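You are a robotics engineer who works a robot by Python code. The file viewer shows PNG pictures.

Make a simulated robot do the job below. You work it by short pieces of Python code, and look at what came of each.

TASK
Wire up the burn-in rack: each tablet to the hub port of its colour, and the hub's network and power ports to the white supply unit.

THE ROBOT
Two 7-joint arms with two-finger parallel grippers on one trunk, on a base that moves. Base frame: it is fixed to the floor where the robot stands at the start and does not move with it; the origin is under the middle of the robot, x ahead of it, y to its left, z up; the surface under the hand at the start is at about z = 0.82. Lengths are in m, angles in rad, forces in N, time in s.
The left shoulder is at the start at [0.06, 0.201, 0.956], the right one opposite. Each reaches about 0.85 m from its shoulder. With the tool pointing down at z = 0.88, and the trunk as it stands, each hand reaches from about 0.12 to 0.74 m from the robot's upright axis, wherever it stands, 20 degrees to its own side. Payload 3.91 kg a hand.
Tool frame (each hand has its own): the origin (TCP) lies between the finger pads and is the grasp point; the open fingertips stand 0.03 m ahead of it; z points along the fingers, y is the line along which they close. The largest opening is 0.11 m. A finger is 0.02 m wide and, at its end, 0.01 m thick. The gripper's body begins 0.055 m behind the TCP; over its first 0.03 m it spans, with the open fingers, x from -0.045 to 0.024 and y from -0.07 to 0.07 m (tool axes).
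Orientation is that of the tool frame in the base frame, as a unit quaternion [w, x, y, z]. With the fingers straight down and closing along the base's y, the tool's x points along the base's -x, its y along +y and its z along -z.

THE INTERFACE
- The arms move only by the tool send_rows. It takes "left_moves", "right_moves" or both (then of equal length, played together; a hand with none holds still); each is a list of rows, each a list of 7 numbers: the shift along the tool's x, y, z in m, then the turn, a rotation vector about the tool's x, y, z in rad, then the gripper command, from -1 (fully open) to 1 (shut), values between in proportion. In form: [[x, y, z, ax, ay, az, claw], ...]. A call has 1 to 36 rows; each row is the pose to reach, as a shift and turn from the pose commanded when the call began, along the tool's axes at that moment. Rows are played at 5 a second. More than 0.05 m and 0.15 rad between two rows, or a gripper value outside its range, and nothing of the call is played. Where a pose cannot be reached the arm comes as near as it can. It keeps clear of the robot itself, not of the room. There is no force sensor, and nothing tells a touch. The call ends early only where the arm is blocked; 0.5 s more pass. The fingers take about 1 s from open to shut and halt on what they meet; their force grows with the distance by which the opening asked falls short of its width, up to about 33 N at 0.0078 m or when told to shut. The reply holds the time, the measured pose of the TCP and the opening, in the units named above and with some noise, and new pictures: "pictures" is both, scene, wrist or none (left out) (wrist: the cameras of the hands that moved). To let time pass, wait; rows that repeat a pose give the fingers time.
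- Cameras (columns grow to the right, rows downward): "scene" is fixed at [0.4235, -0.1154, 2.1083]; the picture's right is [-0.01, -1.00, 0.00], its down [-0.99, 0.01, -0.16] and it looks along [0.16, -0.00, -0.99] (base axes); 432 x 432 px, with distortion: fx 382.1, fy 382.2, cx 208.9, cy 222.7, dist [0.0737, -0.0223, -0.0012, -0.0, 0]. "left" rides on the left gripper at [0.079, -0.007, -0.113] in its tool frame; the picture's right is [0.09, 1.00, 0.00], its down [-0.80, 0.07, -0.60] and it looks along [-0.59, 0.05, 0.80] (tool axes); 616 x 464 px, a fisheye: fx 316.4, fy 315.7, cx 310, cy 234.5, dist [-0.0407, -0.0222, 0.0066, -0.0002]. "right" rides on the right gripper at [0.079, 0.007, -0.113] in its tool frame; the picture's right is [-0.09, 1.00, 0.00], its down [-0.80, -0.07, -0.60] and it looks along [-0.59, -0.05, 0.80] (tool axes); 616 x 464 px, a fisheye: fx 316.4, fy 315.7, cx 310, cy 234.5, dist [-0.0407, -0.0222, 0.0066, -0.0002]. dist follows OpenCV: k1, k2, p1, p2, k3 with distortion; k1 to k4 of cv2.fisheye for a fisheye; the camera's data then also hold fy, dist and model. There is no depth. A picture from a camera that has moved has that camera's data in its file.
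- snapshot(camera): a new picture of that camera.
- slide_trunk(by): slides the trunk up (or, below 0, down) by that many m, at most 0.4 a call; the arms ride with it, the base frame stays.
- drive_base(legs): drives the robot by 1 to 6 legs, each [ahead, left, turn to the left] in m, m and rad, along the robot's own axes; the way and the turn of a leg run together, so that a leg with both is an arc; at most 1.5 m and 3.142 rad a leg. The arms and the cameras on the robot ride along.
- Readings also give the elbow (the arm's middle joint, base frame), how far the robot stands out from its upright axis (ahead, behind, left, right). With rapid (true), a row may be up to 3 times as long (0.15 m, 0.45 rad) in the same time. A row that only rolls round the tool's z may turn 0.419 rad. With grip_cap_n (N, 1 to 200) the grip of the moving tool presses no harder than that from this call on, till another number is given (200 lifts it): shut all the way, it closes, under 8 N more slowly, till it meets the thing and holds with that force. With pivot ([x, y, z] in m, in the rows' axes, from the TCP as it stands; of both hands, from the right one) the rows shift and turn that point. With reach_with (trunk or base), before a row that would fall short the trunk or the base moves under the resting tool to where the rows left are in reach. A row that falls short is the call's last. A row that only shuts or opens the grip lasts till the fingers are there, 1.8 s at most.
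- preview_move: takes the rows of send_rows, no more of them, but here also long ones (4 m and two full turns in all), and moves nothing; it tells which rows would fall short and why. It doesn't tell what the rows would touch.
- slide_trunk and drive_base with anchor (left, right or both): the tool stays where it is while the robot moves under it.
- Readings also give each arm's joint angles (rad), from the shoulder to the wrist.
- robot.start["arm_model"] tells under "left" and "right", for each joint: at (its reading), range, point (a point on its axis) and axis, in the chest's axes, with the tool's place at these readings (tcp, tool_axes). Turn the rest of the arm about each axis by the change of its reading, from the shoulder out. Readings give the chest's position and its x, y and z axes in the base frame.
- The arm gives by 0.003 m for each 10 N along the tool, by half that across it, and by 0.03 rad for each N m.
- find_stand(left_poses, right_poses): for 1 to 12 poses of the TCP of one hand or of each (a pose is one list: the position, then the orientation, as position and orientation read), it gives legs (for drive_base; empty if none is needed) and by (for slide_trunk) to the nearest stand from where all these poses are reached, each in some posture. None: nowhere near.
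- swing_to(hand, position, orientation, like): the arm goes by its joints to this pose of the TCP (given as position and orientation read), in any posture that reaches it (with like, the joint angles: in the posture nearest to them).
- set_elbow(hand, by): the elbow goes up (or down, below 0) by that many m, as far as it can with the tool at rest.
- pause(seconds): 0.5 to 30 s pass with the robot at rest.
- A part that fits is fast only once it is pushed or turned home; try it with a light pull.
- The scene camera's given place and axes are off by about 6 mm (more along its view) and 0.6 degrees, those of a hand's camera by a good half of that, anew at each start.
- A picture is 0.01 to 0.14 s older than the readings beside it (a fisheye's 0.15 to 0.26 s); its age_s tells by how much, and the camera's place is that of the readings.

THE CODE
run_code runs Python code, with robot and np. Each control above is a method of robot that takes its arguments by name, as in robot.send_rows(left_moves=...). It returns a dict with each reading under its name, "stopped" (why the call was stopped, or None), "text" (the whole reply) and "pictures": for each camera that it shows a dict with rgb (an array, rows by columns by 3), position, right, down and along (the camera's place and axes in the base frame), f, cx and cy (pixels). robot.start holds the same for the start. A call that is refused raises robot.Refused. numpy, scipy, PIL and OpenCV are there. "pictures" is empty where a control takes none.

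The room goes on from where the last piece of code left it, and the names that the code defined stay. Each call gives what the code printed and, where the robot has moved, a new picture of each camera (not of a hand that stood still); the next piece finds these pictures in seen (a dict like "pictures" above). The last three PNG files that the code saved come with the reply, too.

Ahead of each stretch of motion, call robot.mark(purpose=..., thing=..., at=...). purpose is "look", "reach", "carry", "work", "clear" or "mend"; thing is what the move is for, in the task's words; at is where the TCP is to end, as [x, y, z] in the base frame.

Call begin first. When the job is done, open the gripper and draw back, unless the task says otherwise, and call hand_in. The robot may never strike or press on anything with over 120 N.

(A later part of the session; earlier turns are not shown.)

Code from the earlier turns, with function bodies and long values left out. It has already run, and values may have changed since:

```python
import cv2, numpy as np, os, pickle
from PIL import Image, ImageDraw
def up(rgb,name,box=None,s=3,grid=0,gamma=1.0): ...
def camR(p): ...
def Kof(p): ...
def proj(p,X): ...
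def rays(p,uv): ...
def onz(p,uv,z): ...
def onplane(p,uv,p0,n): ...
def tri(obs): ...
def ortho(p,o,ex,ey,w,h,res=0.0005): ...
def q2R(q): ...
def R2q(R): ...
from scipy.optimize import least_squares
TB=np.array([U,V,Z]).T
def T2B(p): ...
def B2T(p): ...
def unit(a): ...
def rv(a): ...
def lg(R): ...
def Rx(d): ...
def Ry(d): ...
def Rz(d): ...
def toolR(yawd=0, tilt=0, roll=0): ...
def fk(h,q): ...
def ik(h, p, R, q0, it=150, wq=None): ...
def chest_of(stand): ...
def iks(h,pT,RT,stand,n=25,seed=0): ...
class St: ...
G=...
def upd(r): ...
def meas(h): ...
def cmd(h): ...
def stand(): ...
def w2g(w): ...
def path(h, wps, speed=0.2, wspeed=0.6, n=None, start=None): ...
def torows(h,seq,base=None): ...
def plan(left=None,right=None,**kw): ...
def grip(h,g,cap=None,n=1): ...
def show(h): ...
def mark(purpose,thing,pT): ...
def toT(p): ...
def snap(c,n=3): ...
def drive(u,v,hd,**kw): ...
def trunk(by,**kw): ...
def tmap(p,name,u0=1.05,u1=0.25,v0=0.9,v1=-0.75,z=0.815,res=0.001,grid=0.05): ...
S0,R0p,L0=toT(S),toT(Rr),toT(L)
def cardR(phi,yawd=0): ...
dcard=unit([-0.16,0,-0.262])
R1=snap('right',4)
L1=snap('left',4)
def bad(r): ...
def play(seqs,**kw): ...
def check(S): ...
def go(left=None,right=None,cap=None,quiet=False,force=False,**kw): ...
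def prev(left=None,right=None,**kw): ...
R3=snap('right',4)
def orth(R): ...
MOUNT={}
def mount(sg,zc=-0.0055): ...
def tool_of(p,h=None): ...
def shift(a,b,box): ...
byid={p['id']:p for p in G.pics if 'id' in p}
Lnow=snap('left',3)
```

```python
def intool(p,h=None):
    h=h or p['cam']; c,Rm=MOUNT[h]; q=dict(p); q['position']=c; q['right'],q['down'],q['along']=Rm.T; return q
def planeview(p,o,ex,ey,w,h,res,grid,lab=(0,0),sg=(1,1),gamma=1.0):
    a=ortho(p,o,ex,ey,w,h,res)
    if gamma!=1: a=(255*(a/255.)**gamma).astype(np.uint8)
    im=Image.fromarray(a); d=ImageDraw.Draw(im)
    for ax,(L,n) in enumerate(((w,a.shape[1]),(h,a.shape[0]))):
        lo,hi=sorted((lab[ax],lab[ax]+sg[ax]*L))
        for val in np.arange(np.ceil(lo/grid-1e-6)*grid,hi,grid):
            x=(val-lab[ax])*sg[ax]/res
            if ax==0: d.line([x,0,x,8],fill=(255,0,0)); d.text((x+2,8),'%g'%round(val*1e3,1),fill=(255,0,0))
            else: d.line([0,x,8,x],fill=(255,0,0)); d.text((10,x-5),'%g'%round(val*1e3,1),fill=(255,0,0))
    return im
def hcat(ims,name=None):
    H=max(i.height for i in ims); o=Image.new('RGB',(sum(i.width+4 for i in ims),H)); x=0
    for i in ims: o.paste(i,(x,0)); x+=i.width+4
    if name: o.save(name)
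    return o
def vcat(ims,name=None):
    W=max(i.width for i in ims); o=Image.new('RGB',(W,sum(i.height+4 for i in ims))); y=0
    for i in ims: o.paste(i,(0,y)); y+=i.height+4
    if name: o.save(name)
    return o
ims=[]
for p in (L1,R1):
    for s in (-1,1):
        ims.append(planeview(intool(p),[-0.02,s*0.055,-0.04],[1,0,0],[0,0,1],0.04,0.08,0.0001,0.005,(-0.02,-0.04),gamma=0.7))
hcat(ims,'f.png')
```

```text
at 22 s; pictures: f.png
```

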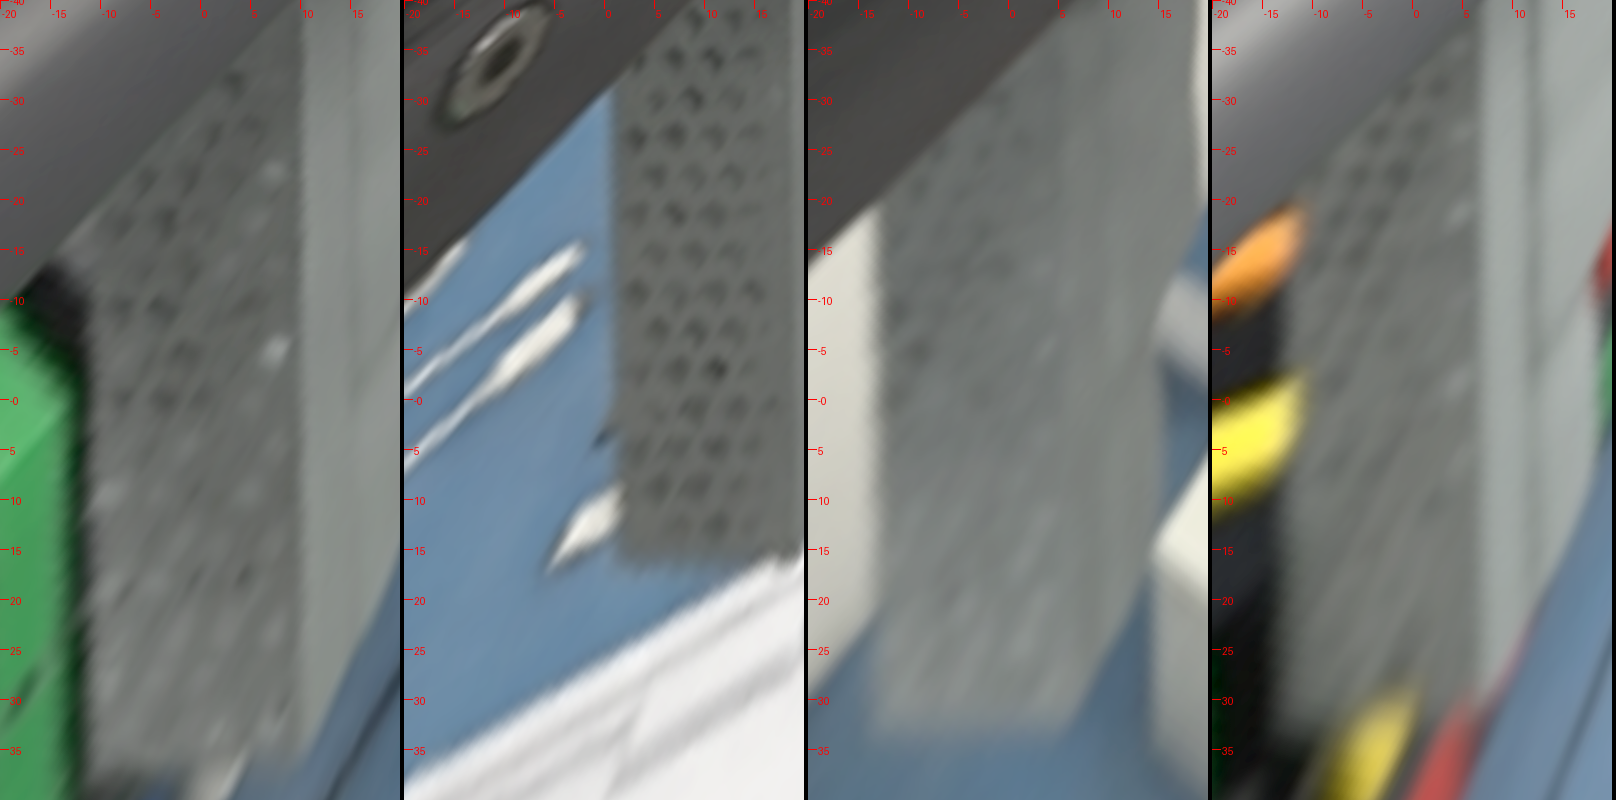

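```python
p,R=cmd('right'); dd=Rz(20)@dcard; ll=Rz(20)@np.array([0,1.,0])
wps=[(p-0.06*dd+0.05*ll,R,w2g(0.04)),((0.62,-0.50,1.14),toolR(-50,25,-12),w2g(0.06)),((0.61,-0.36,1.03),toolR(-15,30),w2g(0.08)),((0.64,-0.26,0.885),toolR(0,33),w2g(0.10))]
if prev(right=wps):
    mark('clear','instruction card',wps[1][0]); 
    mark('reach','black power cable',(0.627,-0.05,0.84))
    go(right=wps)
    R5=snap('right',5)
    up(R5['rgb'],'r.png',(60,60,560,300),3,grid=20,gamma=0.7)
```

```text
19 rows: every row is in reach
right t=26.7 p [ 0.6427 -0.2577  0.8838] err mm [ 2.7  2.3 -1.2] deg [ 0.22 -0.04  0.32] w 0.1007 elb [ 0.43 -0.22  1.35] q [-0.29  0.84 -0.7   2.07 -0.32 -0.3   0.46]
at 27 s; pictures: scene, right, r.png
```

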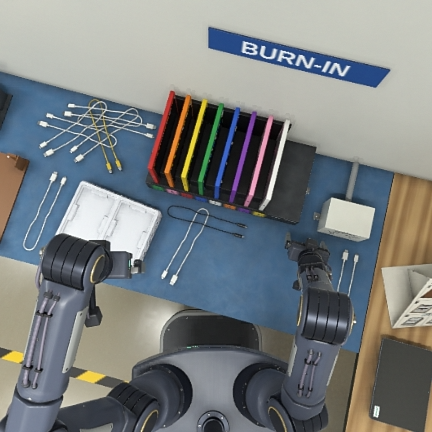

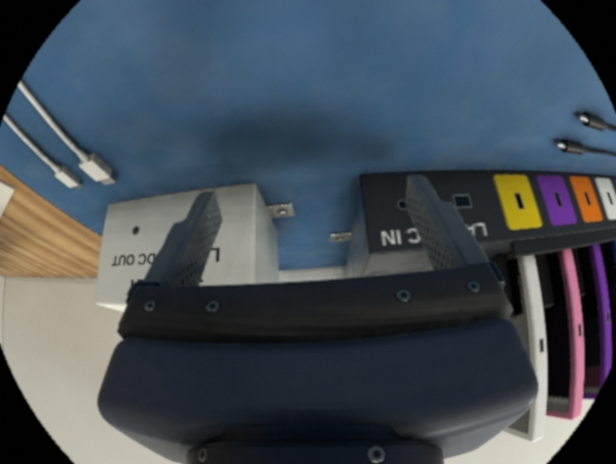

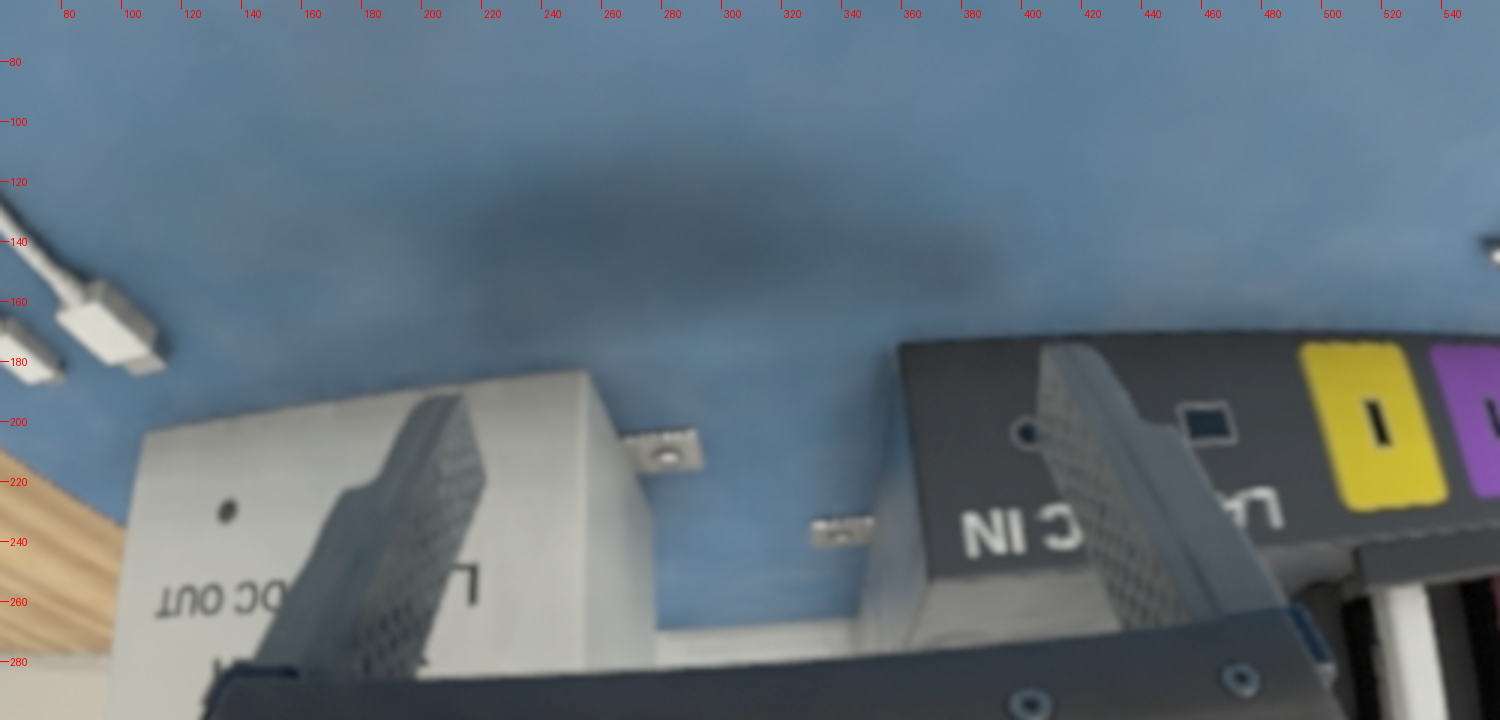

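```python
def faceview(p,v0,v1,z0,z1,u=0.710,res=0.0002,grid=0.01,gamma=0.7):
    return planeview(p,[u,v0,z0],[0,-1,0],[0,0,-1],v0-v1,z0-z1,res,grid,(v0,z0),(-1,-1),gamma)
def topview(p,u0,u1,v0,v1,z=0.815,res=0.0002,grid=0.01,gamma=1.0):
    return planeview(p,[u0,v0,z],[0,-1,0],[-1,0,0],v0-v1,u0-u1,res,grid,(v0,u0),(-1,-1),gamma)
vcat([faceview(R5,0.08,-0.24,0.88,0.80),faceview(R5,-0.28,-0.46,0.90,0.80)],'f.png')
hcat([topview(R5,0.69,0.60,-0.38,-0.47,res=0.00012),topview(R5,0.69,0.60,0.0,-0.09,res=0.00012,gamma=0.7)],'g.png')
up(R5['rgb'],'h.png',(440,180,560,240),12,gamma=0.55)
```

```text
at 27 s; pictures: f.png, g.png, h.png
```

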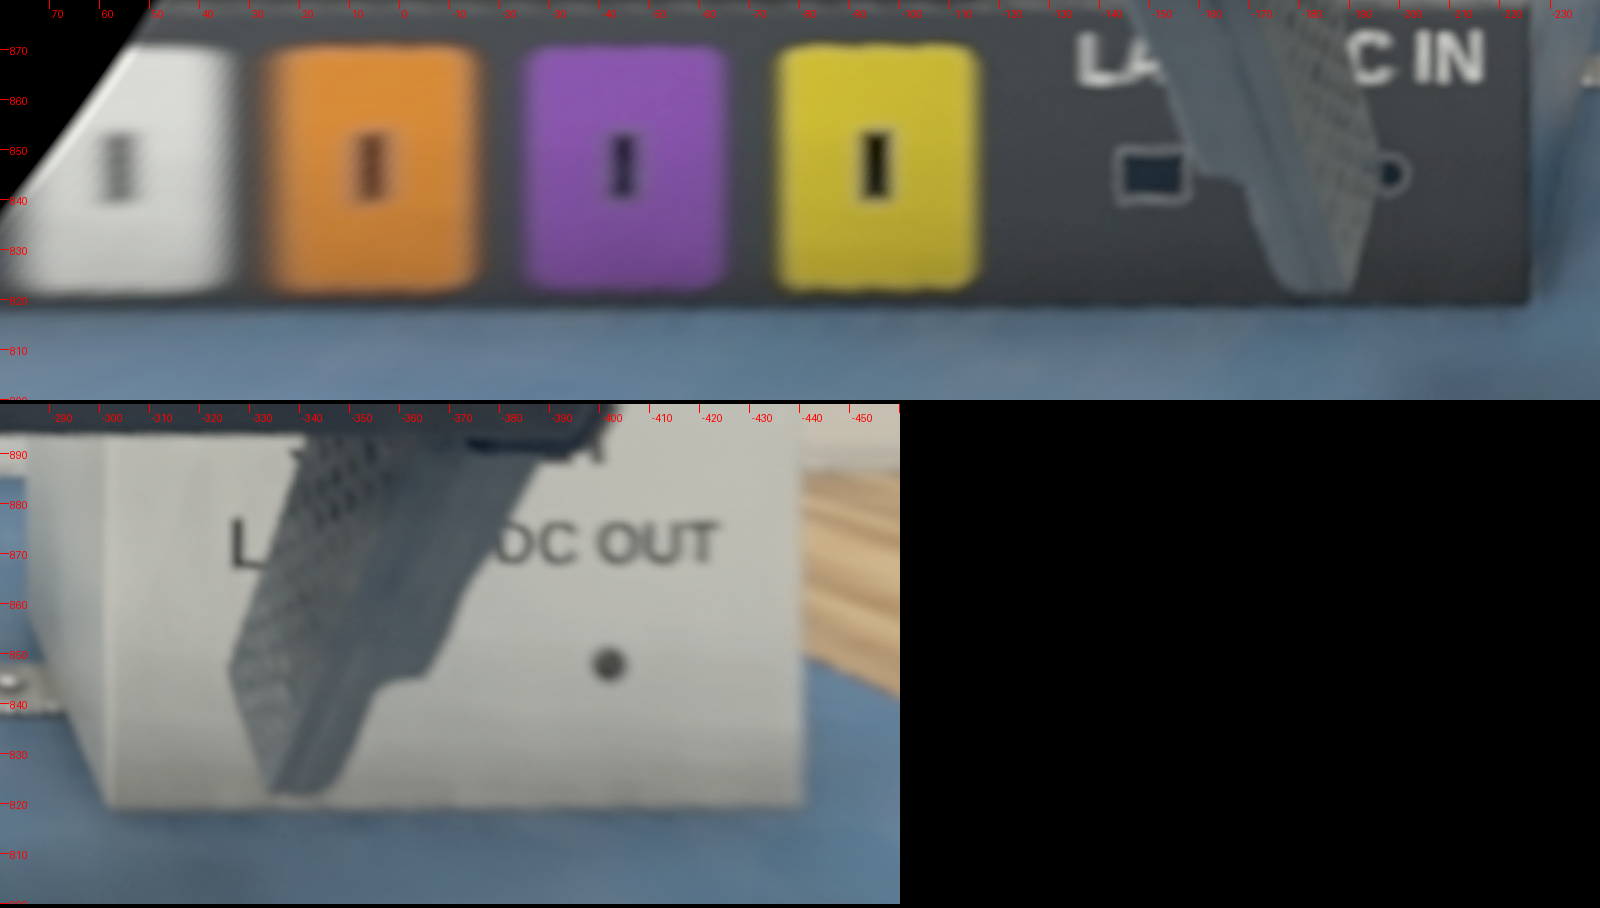

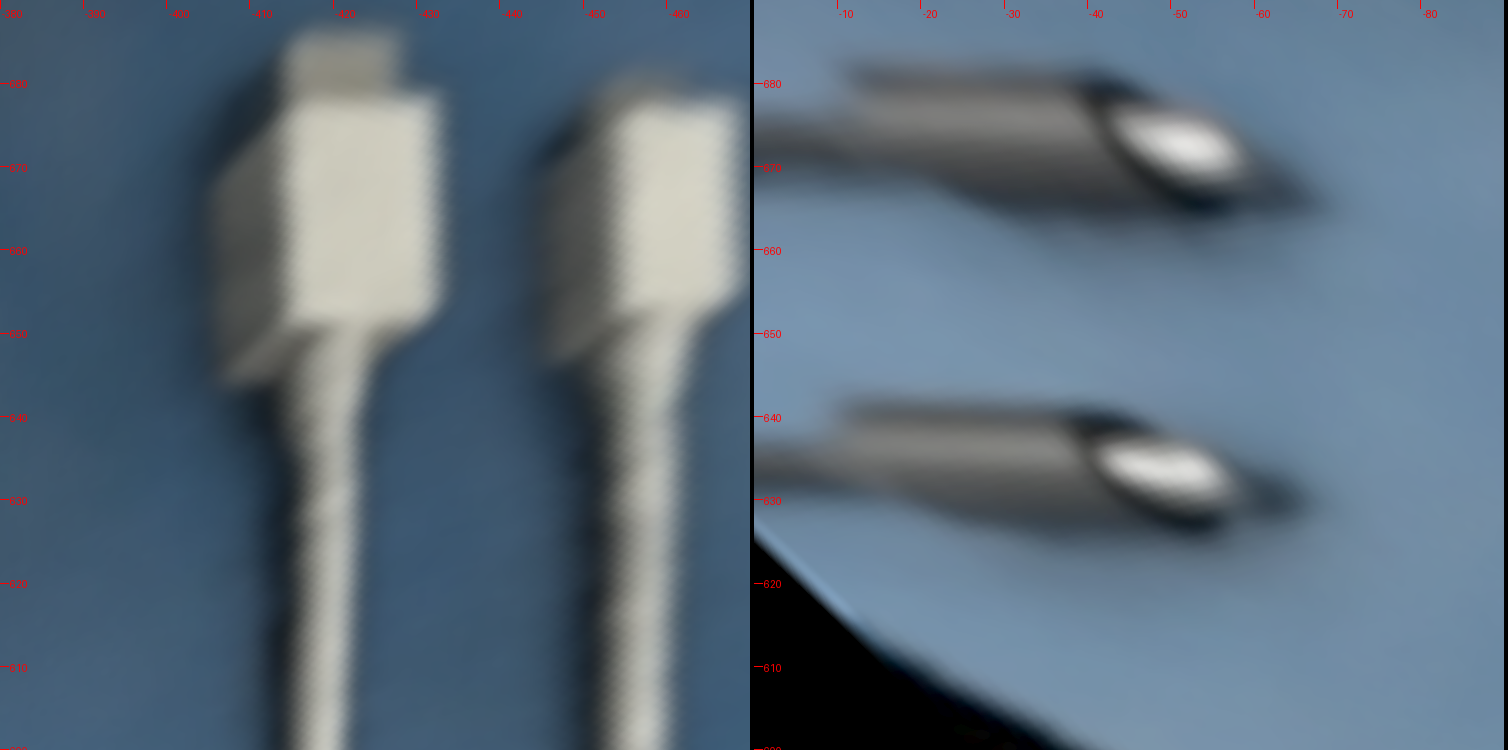

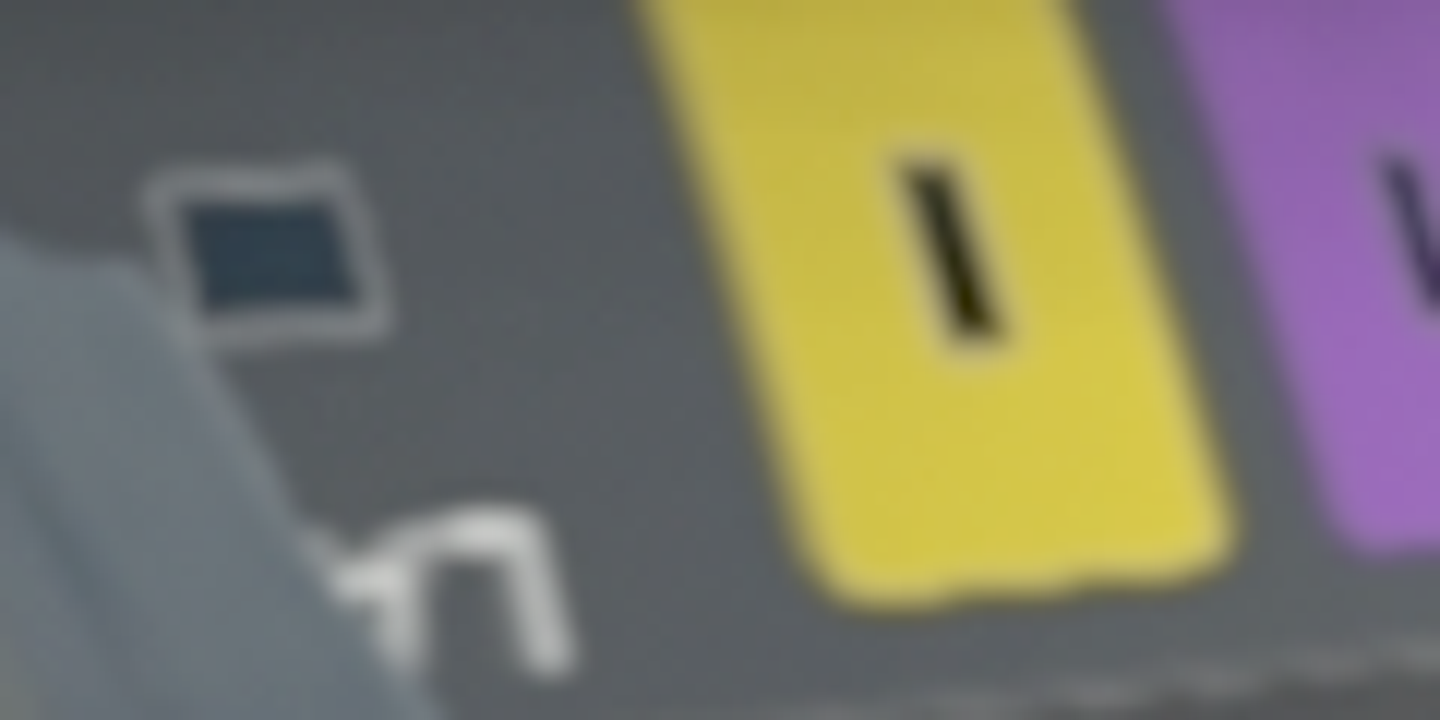

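```python
def zoom(p,c,half=20,s=10,lines=(),pts=(),gamma=0.8,grid=5,hw=None,stretch=False):
    hw=hw or half
    x0=int(round(c[0]))-hw; y0=int(round(c[1]))-half; box=(x0,y0,x0+2*hw,y0+2*half)
    a=p['rgb']
    if stretch:
        sub=a[max(0,box[1]):box[3],max(0,box[0]):box[2]].astype(float); lo,hi=np.percentile(sub,0.3),np.percentile(sub,99.7); a=np.clip((a-lo)/(hi-lo)*255,0,255).astype(np.uint8)
    im=up(a,None,box,s,grid,gamma); d=ImageDraw.Draw(im)
    f=lambda uv:[((u+.5-x0)*s,(v+.5-y0)*s) for u,v in uv]
    for L in lines:
        col=(255,255,0)
        if isinstance(L,tuple): L,col=L
        d.line(f(proj(p,np.array(L))),fill=col,width=1)
    for X in pts:
        (x,y),=f(proj(p,X)); d.line([x-5,y,x+5,y],fill=(0,255,0)); d.line([x,y-5,x,y+5],fill=(0,255,0))
    return im
def padline(w,s): return [[-0.01,s*w/2,-0.02],[-0.01,s*w/2,0.005],[-0.01,s*w/2,0.03],[0.01,s*w/2,0.03],[0.01,s*w/2,0.005],[0.01,s*w/2,-0.02]]
byid={p['id']:p for p in G.pics if 'id' in p}
rows=[]
for ps in ([R5,byid[6]],[R3,byid[17]],[L1,dict(L0,cam='left',w=0.1099)]):
    ims=[]
    for p in ps:
        q=intool(p)
        for s in (-1,1):
            c=proj(q,[0,s*p['w']/2,0.024])[0]; ims.append(zoom(q,c,27,8,lines=[padline(p['w'],s)],hw=24,stretch=True,grid=10))
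    rows.append(hcat(ims))
vcat(rows,'f.png')
```

```text
at 27 s; pictures: f.png
```

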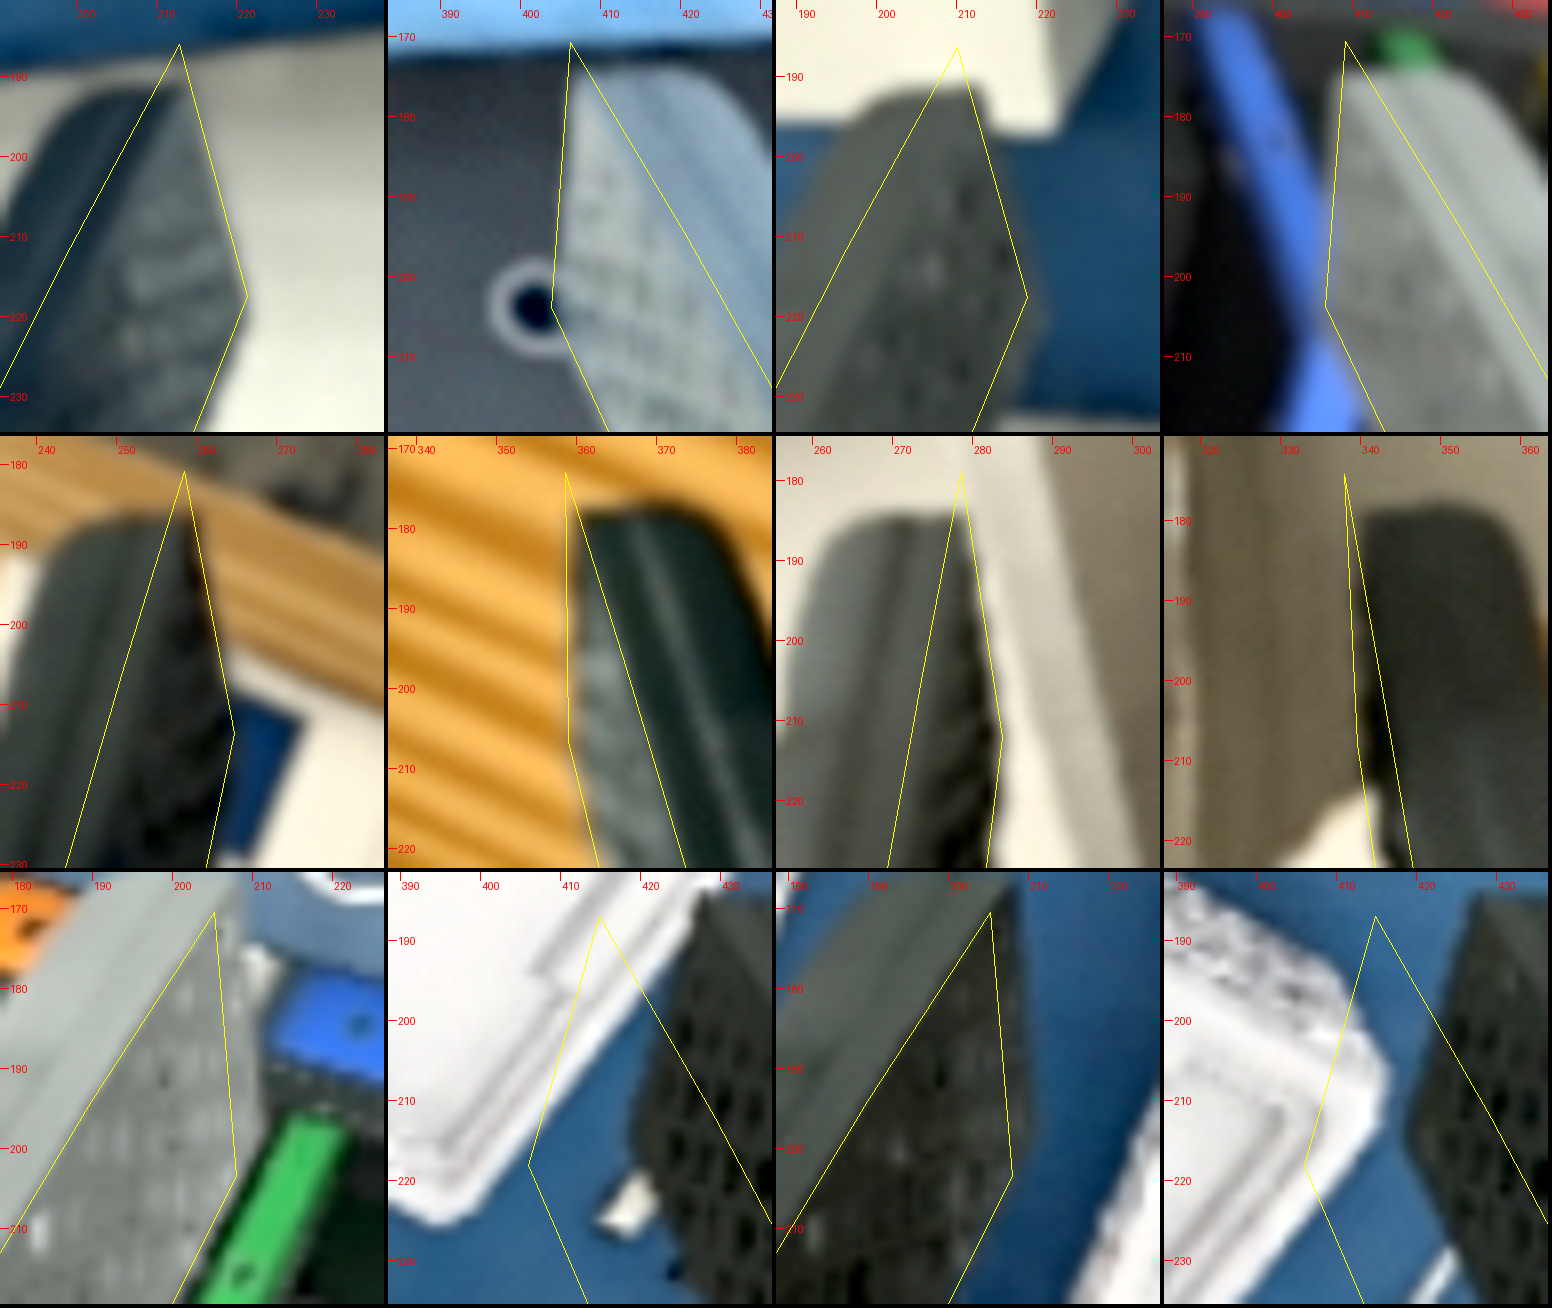

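```python
HUBC=['green','pink','red','blue','white','orange','purple','yellow']
TABC=['red','orange','yellow','green','blue','purple','pink','white']
HUB0={c:np.array([0.708,0.2565-0.0503*i,0.843]) for i,c in enumerate(HUBC)}
def gray(a): return a.astype(float)@np.array([.3,.5,.2])
def findslot(p,X,hv=0.010,hz=0.014,res=0.00025,it=3,ret=False,thr=0.35):
    X=np.array(X,float)
    for k in range(it):
        a=ortho(p,X+[0,hv,hz],[0,-1,0],[0,0,-1],2*hv+res/2,2*hz+res/2,res)
        g=a.astype(float).max(2) ; g=0.5*g+0.5*gray(a); g=cv2.GaussianBlur(g,(0,0),1.5)
        bg=np.percentile(g,60); lo=g.min(); w=np.clip((bg-g)/(bg-lo+1e-6)-thr,0,None)
        n,lab=cv2.connectedComponents((w>0).astype(np.uint8))
        yy,xx=np.mgrid[:g.shape[0],:g.shape[1]]
        best=max(range(1,n),key=lambda l:(w*(lab==l)).sum()*np.exp(-(((xx[lab==l].mean()*res-hv)/hv)**2+((yy[lab==l].mean()*res-hz)/hz)**2)*1.5))
        w=w*(lab==best)
        X=X+[0,hv-(w*xx).sum()/w.sum()*res,hz-(w*yy).sum()/w.sum()*res]
    uv=proj(p,X)[0]
    return (uv,X,a) if ret else uv
R0p.update(cam='right',tool=(B2T(robot.start['right_position']),TB.T@q2R(robot.start['right_orientation'])),id=1)
L0.update(cam='left',tool=(B2T(robot.start['left_position']),TB.T@q2R(robot.start['left_orientation'])),id=2)
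R0p['cmd']=R0p['tool']; L0['cmd']=L0['tool']
byid={p['id']:p for p in G.pics if 'id' in p}
vis={1:['green','pink','red'],2:['pink','orange','purple','yellow'],3:['red','blue','white','orange','purple','yellow'],14:['green','pink','red','blue','purple','yellow'],6:HUBC,R5['id']:['white','orange','purple','yellow']}
OBS=[]; ims=[]
for i,cs in vis.items():
    row=[]
    for c in cs:
        uv,X,a=findslot(byid[i],HUB0[c],ret=True,it=4); OBS.append((i,'h_'+c,uv,0.3)); print(i,c,uv,X); row.append(zoom(byid[i],uv,8,9,pts=[X],grid=0,hw=10))
    ims.append(hcat(row))
vcat(ims,'f.png')
```

```text
1 green [411.793  248.2017] [0.708  0.259  0.8337]
1 pink [389.12   245.1425] [0.708  0.2079 0.8349]
1 red [364.8599 241.4986] [0.708  0.1568 0.8349]
2 pink [197.4231 268.56  ] [0.708  0.2104 0.8557]
2 orange [111.8456 232.2159] [0.708  0.0006 0.8349]
2 purple [ 93.6346 225.4668] [ 0.708  -0.0507  0.8348]
2 yellow [ 77.0184 219.1802] [ 0.708  -0.1016  0.8349]
3 red [404.4607 170.0244] [0.708  0.1609 0.8108]
3 blue [384.3754 168.2474] [0.708  0.1054 0.8282]
3 white [363.5381 165.2039] [0.708  0.0543 0.8361]
3 orange [341.4762 160.5611] [0.708  0.0041 0.8341]
3 purple [314.3051 152.5803] [ 0.708  -0.056   0.8153]
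3 yellow [295.4442 153.0672] [ 0.708  -0.0974  0.8371]
14 green [284.8764 213.9761] [0.708  0.2545 0.8735]
14 pink [264.071  206.2535] [0.708  0.2064 0.8684]
14 red [241.2107 199.9361] [0.708  0.1546 0.871 ]
14 blue [218.7172 192.0427] [0.708  0.1019 0.8668]
14 purple [159.1232 175.1502] [ 0.708  -0.0421  0.8701]
14 yellow [145.0501 161.3915] [ 0.708  -0.1     0.8293]
6 green [477.5317 176.5634] [0.708  0.2607 0.8693]
6 pink [455.4987 173.2321] [0.708  0.2    0.8733]
6 red [438.5193 170.4359] [0.708  0.1577 0.8736]
6 blue [422.0779 170.0705] [0.708  0.1156 0.8857]
6 white [390.7448 155.9649] [0.708  0.0565 0.8295]
6 orange [368.0613 153.2346] [0.708  0.0053 0.8301]
6 purple [346.1444 148.2873] [ 0.708  -0.0421  0.8142]
6 yellow [321.0904 148.7528] [ 0.708  -0.0969  0.832 ]
19 white [609.5184 197.8142] [0.708  0.0531 0.8473]
19 orange [587.1173 198.1538] [0.708  0.0031 0.8474]
19 purple [557.7575 198.983 ] [ 0.708  -0.0468  0.8476]
19 yellow [518.8596 200.4446] [ 0.708  -0.0967  0.8478]
at 27 s; pictures: f.png
```

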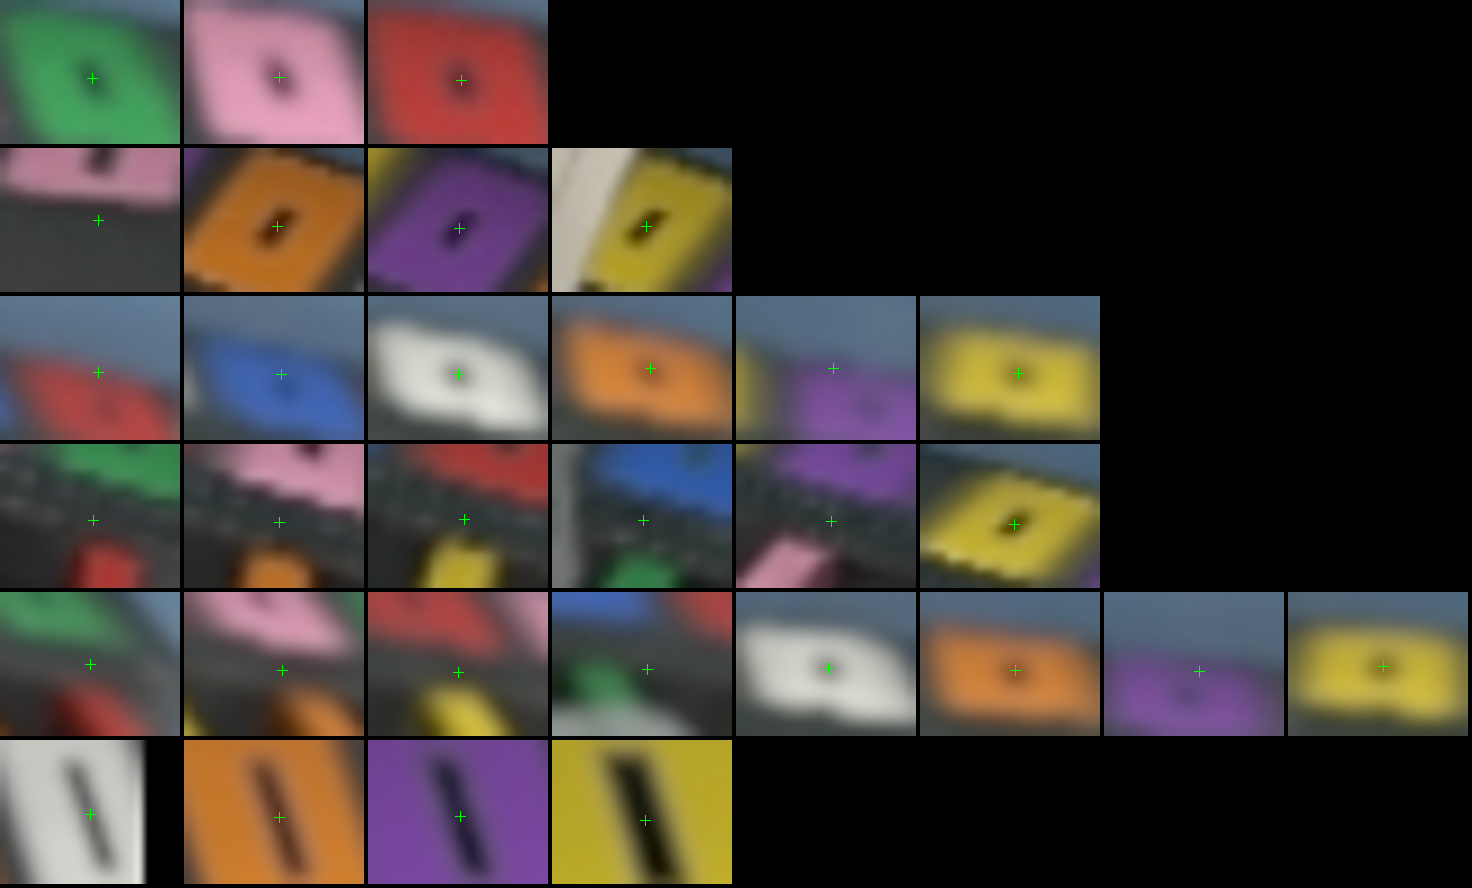

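```python
OBS=[]; ims=[]
z0s={1:0.835,2:0.835,3:0.835,14:0.829,6:0.831,R5['id']:0.847}
for i,cs in vis.items():
    row=[]
    for c in cs:
        X0=HUB0[c].copy(); X0[2]=z0s[i]; X0[1]=0.2565+0.002*(i!=19)-0.0507*HUBC.index(c)
        uv,X,a=findslot(byid[i],X0,0.008,0.011,ret=True,it=2)
        if abs(X[2]-z0s[i])<0.004: OBS.append((i,'h_'+c,uv,0.3 if i in(2,14,19) else 0.5)); row.append(zoom(byid[i],uv,8,9,pts=[X],grid=0,hw=10))
        else: print('drop',i,c,X)
    ims.append(hcat(row))
vcat(ims,'f.png')
man=[(1,'cTL',(336.5,255.5)),(2,'cTL',(55,263)),(3,'cTL',(411.5,138.5)),(4,'cTL',(167,162.5)),(6,'cTL',(433,122)),
(1,'cTR',(18,204)),(3,'cTR',(116,102)),(6,'cTR',(132.5,110.5)),
(1,'cBL',(344,67)),(2,'cBL',(145,88)),(3,'cBL',(391.5,33.3)),(4,'cBL',(237.5,44.3)),(6,'cBL',(403,20.5)),
(1,'A7',(387,91)),(2,'A7',(183,110)),(3,'A7',(423,53)),(4,'A7',(270.5,64.3)),(6,'A7',(437,37.5)),
(1,'C7',(406.5,101)),(2,'C7',(201.5,119.5)),(3,'C7',(436,62.3)),(4,'C7',(286.7,72.5)),(6,'C7',(451.7,45)),
(1,'sTLb',(130.5,264.5)),(3,'sTLb',(194,193.5)),(6,'sTLb',(222,196.5)),(14,'sTLb',(68,188.5)),(7,'sTLb',(557.5,206)),
(1,'sTRb',(81,253)),(3,'sTRb',(138.5,186.5)),(6,'sTRb',(165,193.5)),(14,'sTRb',(36.7,177.5)),(7,'sTRb',(508.5,248)),
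(3,'sTLf',(194,151)),(6,'sTLf',(219.5,154.5)),(14,'sTLf',(67.5,153.5)),(7,'sTLf',(495.5,169)),
(3,'sTRf',(135.5,147.5)),(6,'sTRf',(159.5,155)),(14,'sTRf',(34.7,145.5)),(7,'sTRf',(456.5,220.5)),
(3,'sBLf',(206,136.7)),(6,'sBLf',(230,139.5)),(14,'sBLf',(86,139)),(7,'sBLf',(501,124.5)),(19,'sBLf',(254.5,183)),
(3,'sBRf',(153,132.7)),(6,'sBRf',(175,139.5)),(14,'sBRf',(54,132)),(19,'sBRf',(108,203.7)),
(14,'dcout',(56,137.7)),(19,'dcout',(135.3,229.7)),(3,'dcout',(162.5,138)),
(19,'hBR',(359,173.7)),(3,'hBR',(238.5,141.7)),(6,'hBR',(262.5,141.7)),(14,'hBR',(108,145.5)),
]
OBS+=[(i,n,np.array(uv,float),0.8) for i,n,uv in man]
FING={'right':[(.1007,-1,1,(213.0,191.3)),(.1007,-1,-1,(221.8,220.5)),(.1007,1,1,(406.5,174.0)),(.0508,-1,1,(259.8,186.0)),(.0508,-1,-1,(264.8,215)),(.0508,1,1,(360.0,178.0)),(.0508,1,-1,(360,209.5)),(.0299,-1,1,(279,184.3)),(.0299,1,1,(340.5,179)),(.1007,1,-1,(405.3,206))],
'left':[(.1099,-1,1,(208.3,165.0)),(.1099,-1,-1,(211.5,197.5)),(.1099,1,1,(427.5,184.0)),(.1099,1,-1,(418.5,215))]}
NOM={'right':mount(1),'left':mount(-1)}
def tool_nom(p):
    c,Rm=NOM[p['cam']]; q=p.get('raw',p); R=orth(camR(q))@Rm.T; return q['position']-R@c,R
def toolbest(p):
    t,R=tool_nom(p); t2,R2=p['tool']
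    return (t+t2)/2, rv(0.5*lg(R2@R.T))@R
def mkcam(p,t,R,M):
    q=dict(p); q['position']=t+R@M[0]; q['right'],q['down'],q['along']=(R@M[1]).T; return q
def BA(OBS,FING,verbose=True,fsig=0.6):
    byid={p['id']:p for p in G.pics if 'id' in p}
    ids=sorted({o[0] for o in OBS}); names=sorted({o[1] for o in OBS})
    names=[n for n in names if sum(o[1]==n for o in OBS)>=2]; OB=[o for o in OBS if o[1] in names]
    X0=np.array([tri([(byid[o[0]],o[2]) for o in OB if o[1]==n])[0] for n in names])
    tb={i:toolbest(byid[i]) for i in ids}
    grp={i:([names.index(o[1]) for o in OB if o[0]==i],np.array([o[2] for o in OB if o[0]==i]),np.array([o[3] for o in OB if o[0]==i])) for i in ids}
    def unpack(x):
        M={h:(NOM[h][0]+x[6*k:6*k+3]*1e-3,rv(x[6*k+3:6*k+6]*1e-2)@NOM[h][1]) for k,h in enumerate(('left','right'))}
        D=x[12:12+6*len(ids)].reshape(-1,6); X=X0+x[12+6*len(ids):].reshape(-1,3)*1e-3
        return M,D,X
    def res(x,det=False):
        M,D,X=unpack(x); r=[x[:12]/np.array([3.5]*3+[0.6]*3+[3.5]*3+[0.6]*3),(D/np.array([0.9]*3+[0.2]*3)).ravel()]
        for k,i in enumerate(ids):
            if len(grp[i][0])==0: continue
            t,R=tb[i]; c=mkcam(byid[i],t+D[k,:3]*1e-3,rv(D[k,3:]*1e-2)@R,M[byid[i]['cam']])
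            e=proj(c,X[grp[i][0]])-grp[i][1]; r.append((e/grp[i][2][:,None]).ravel())
            if det: print(i,byid[i]['cam'],np.round(D[k],2),'rms',np.round(np.sqrt((e**2).mean()),2),[(names[j],np.round(ee,1)) for j,ee in zip(grp[i][0],e) if np.abs(ee).max()>1.2])
        for h in FING:
            c=mkcam(R5,np.zeros(3),np.eye(3),M[h]); e=proj(c,[[fx*0.01,s*w/2,0.03] for w,s,fx,uv in FING[h]])-np.array([f[3] for f in FING[h]])
            r.append((e/np.array([[fsig,fsig*(1 if f[2]>0 else 3)] for f in FING[h]])).ravel())
            if det: print(h,'fingers',np.round(e,1).tolist())
        return np.concatenate(r)
    s=least_squares(res,np.zeros(12+6*len(ids)+3*len(names)),loss='soft_l1',f_scale=2)
    M,D,X=unpack(s.x)
    if verbose:
        res(s.x,True); sd=np.sqrt(np.diag(np.linalg.inv(s.jac.T@s.jac)))
        print('left',s.x[:6],sd[:6]); print('right',s.x[6:12],sd[6:12])
        for n,x in zip(names,X): print(n,x)
    return M,dict(zip(names,X)),dict(zip(ids,D))
M,PT,D=BA(OBS,FING)
```

```text
drop 3 red [0.708  0.1574 0.8297]
drop 6 green [0.708  0.2648 0.8228]
drop 6 pink [0.708  0.2115 0.8243]
drop 6 red [0.708  0.1599 0.8252]
drop 6 blue [0.708  0.1087 0.8255]
1 right [ 0.66 -0.7   0.93 -0.21 -0.2  -0.03] rms 0.37 []
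2 left [ 0.38 -0.33  0.16 -0.08 -0.08 -0.06] rms 0.24 []
3 right [-1.   -0.12  0.08 -0.01  0.1  -0.06] rms 0.34 []
4 left [-0.31  0.3  -0.14  0.08  0.07 -0.02] rms 0.21 []
6 right [ 0.46 -0.52 -0.34 -0.01 -0.04 -0.2 ] rms 0.42 [('sBRf', array([1.3, 0.4]))]
7 right [ 1.79  2.51 -0.68  0.23 -0.09  0.4 ] rms 0.88 [('sTRf', array([1. , 1.2])), ('sBLf', array([ 0.5, -2. ]))]
14 left [ 0.02 -0.12 -0.04 -0.    0.    0.01] rms 0.28 []
19 right [-3.02 -0.06  0.08 -0.14  0.03  0.12] rms 0.21 []
right fingers [[0.8, -0.6], [0.6, 1.3], [0.3, 1.4], [-0.3, -0.3], [0.9, 3.1], [-0.5, -0.2], [-0.3, 1.5], [0.7, -0.5], [-1.6, 0.1], [-1.0, 2.2]]
left fingers [[0.3, 0.1], [-0.2, 2.5], [0.3, -0.5], [-0.5, 1.0]]
left [-5.5237 -2.9374  5.9473  0.5393 -0.1986  0.2207] [0.5233 0.4408 0.5008 0.2109 0.3144 0.2245]
right [ 2.7628 -1.2699  0.9944 -0.5932 -0.2937 -0.2188] [0.5006 0.4357 0.523  0.2196 0.2883 0.2354]
A7 [0.4239 0.1204 0.8209]
C7 [0.4317 0.1556 0.8205]
cBL [0.4018 0.0446 0.8228]
cTL [0.5548 0.0461 1.0796]
cTR [ 0.5572 -0.3741  1.0775]
dcout [ 0.7026 -0.3977  0.847 ]
hBR [ 0.705  -0.2244  0.8168]
h_blue [0.7018 0.1044 0.8451]
h_green [0.7016 0.2541 0.8454]
h_orange [0.7019 0.0045 0.8456]
h_pink [0.7015 0.2042 0.8459]
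h_purple [ 0.7019 -0.0457  0.8458]
h_red [0.702  0.1543 0.8455]
h_white [0.7015 0.0544 0.8456]
h_yellow [ 0.7025 -0.0955  0.8459]
sBLf [ 0.7005 -0.2996  0.8207]
sBRf [ 0.7029 -0.4359  0.8193]
sTLb [ 0.7966 -0.2966  0.9112]
sTLf [ 0.7002 -0.2963  0.911 ]
sTRb [ 0.7974 -0.4353  0.9103]
sTRf [ 0.7007 -0.4335  0.9117]
at 27 s; pictures: f.png
```

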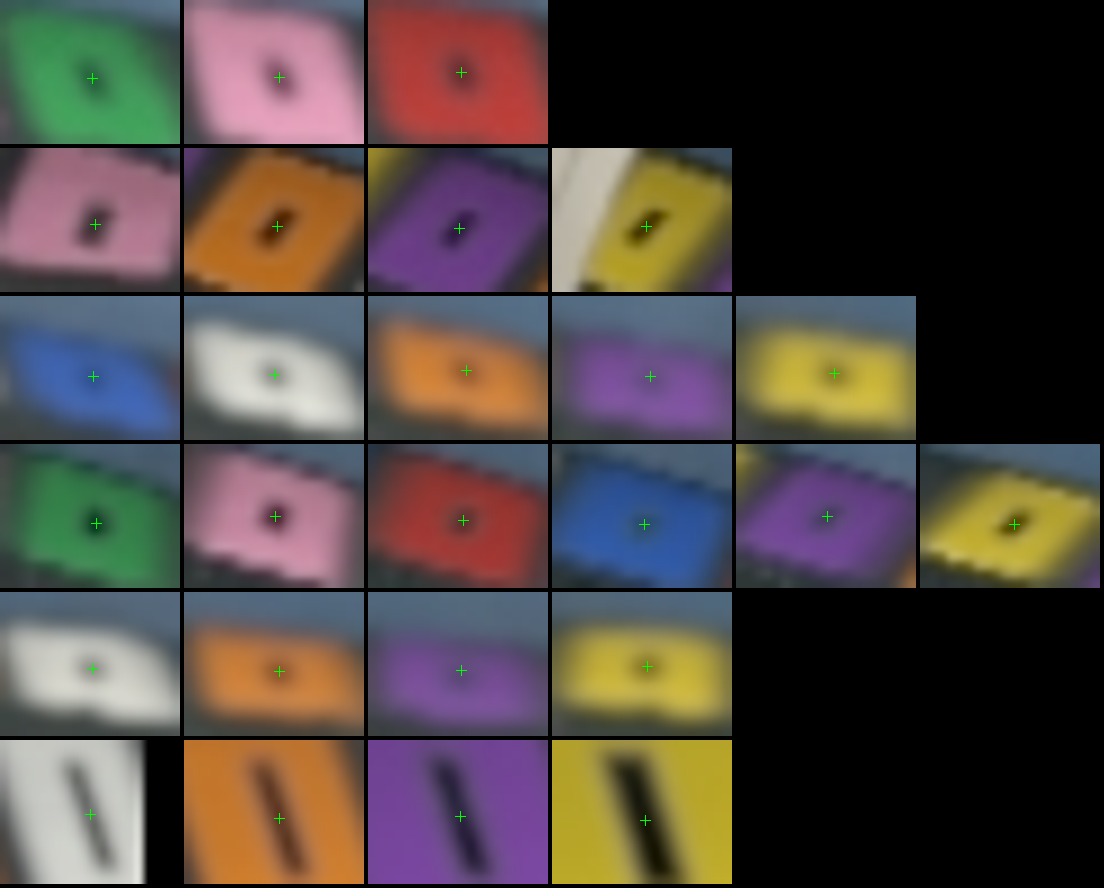

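```python
MOUNT=dict(M)
def toolbest(p):
    t,R=tool_nom(p); t2,R2=p['tool']; t3,R3_=p['cmd']
    Rm=rv(0.5*lg(R2@R.T))@R
    if np.linalg.norm(t3-t2)>0.006 or p.get('nocmd'): return (t+t2)/2,Rm
    return (t+t2)/4+t3/2, rv(0.25*lg(R3_@Rm.T))@Rm
def cal(p):
    if 'raw' not in p: p['raw']={k:p[k] for k in ('position','right','down','along')}
    if p.get('cam') in ('left','right'):
        t,R=toolbest(p); p['T']=(t,R); p.update({k:v for k,v in mkcam(p,t,R,MOUNT[p['cam']]).items() if k in p['raw']})
    elif 'SC' in globals():
        p['position']=SC[0]; p['right'],p['down'],p['along']=SC[1].T
    return p
for p in G.pics:
    if p.get('cam') in ('left','right'): cal(p)
M,PT,D=BA(OBS,FING); MOUNT=dict(M)
for p in G.pics:
    if p.get('cam') in ('left','right'): cal(p)
sobs={'cTL':(205.3,236.6),'cTR':(360,278),'A7':(173,279),'C7':(164,274),'h_green':(157,187.5),'h_pink':(172,191),'h_yellow':(258.3,213.6),'h_orange':(229.2,206.4),'h_white':(214.8,202.6),'sTLb':(331.3,197),'sTRb':(374.3,208),'sTLf':(325.5,224.3),'sTRf':(368.7,237.2),'sBLf':(317,230.5)}
def f(x):
    c=dict(S0); c['position']=S0['position']+x[:3]*1e-3; c['right'],c['down'],c['along']=(rv(x[3:]*1e-2)@camR(S0)).T
    return np.r_[((proj(c,[PT[k] for k in sobs])-np.array(list(sobs.values())))/0.4).ravel(),x[:3]/np.array([6,6,10]),x[3:]/1.0]
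s=least_squares(f,np.zeros(6),loss='soft_l1'); print(s.x,np.round(s.fun*.4,1))
SC=(S0['position']+s.x[:3]*1e-3,rv(s.x[3:]*1e-2)@camR(S0))
_snap=snap
def snap(c,n=3): return cal(_snap(c,n))
S5=snap('scene',4)
ZT=0.8185
vcat([hcat([topview(p,0.69,0.60,0.0,-0.09,z=ZT+0.0045,res=0.0002,gamma=0.7) for p in (R5,byid[14],S5)])],'g.png')
tmap(S5,'m.png',v0=0.8,v1=-0.7,z=ZT+0.004)
```

```text
1 right [ 0.36 -0.77  0.94 -0.21 -0.17 -0.03] rms 0.39 []
2 left [ 0.24 -0.3   0.02 -0.06 -0.02 -0.07] rms 0.25 []
3 right [-1.09 -0.11  0.11 -0.01  0.11 -0.08] rms 0.35 []
4 left [-0.33  0.41 -0.13  0.1   0.08 -0.01] rms 0.22 []
6 right [ 0.51 -0.48 -0.23 -0.02 -0.06 -0.2 ] rms 0.4 []
7 right [ 1.75  2.14 -0.56  0.2  -0.09  0.38] rms 0.85 [('sTRf', array([1. , 1.3])), ('sBLf', array([ 0.5, -1.9]))]
14 left [ 0.36 -0.42 -0.   -0.04 -0.08 -0.01] rms 0.29 []
19 right [-2.37  0.21 -0.06 -0.14  0.03  0.14] rms 0.19 []
right fingers [[0.8, -0.6], [0.6, 1.4], [0.3, 1.4], [-0.3, -0.3], [0.9, 3.1], [-0.5, -0.2], [-0.3, 1.5], [0.7, -0.5], [-1.6, 0.1], [-1.0, 2.1]]
left fingers [[0.3, 0.2], [-0.2, 2.5], [0.3, -0.5], [-0.4, 0.9]]
left [-5.4271 -2.7524  6.0226  0.6204 -0.2789  0.3034] [0.5181 0.4412 0.498  0.2115 0.3088 0.2249]
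right [ 2.6913 -1.1618  0.9362 -0.5633 -0.2383 -0.1478] [0.4843 0.4358 0.5219 0.2189 0.2782 0.2344]
A7 [0.4239 0.1205 0.8204]
C7 [0.4318 0.1557 0.8199]
cBL [0.4017 0.0447 0.8224]
cTL [0.5549 0.0462 1.0796]
cTR [ 0.5571 -0.3741  1.0778]
dcout [ 0.7023 -0.3985  0.8471]
hBR [ 0.705  -0.2249  0.8167]
h_blue [0.7023 0.1045 0.8441]
h_green [0.7025 0.2547 0.8439]
h_orange [0.702  0.0043 0.8455]
h_pink [0.7017 0.2043 0.8456]
h_purple [ 0.702  -0.0459  0.8457]
h_red [0.7026 0.1545 0.8444]
h_white [0.7016 0.0542 0.8454]
h_yellow [ 0.7025 -0.0958  0.8457]
sBLf [ 0.7003 -0.3002  0.8206]
sBRf [ 0.7024 -0.4368  0.8194]
sTLb [ 0.7964 -0.297   0.9114]
sTLf [ 0.7    -0.2967  0.9111]
sTRb [ 0.797  -0.4356  0.9106]
sTRf [ 0.7003 -0.4338  0.912 ]
[ -0.6875   0.6335 -13.6288   0.034    0.3191  -0.3417] [-0.3  0.2  1.2 -0.9  0.8 -0.1  0.2 -0.2  0.  -0.1 -0.6  0.2  0.2 -0.1  0.  -0.3 -0.1 -0.1 -0.6  0.2  0.7 -0.  -1.4  2.2 -0.3  0.4  0.1  0.2 -0.   0.  -0.5
  0.   0.1 -0.1]
at 27 s; pictures: g.png, m.png
```

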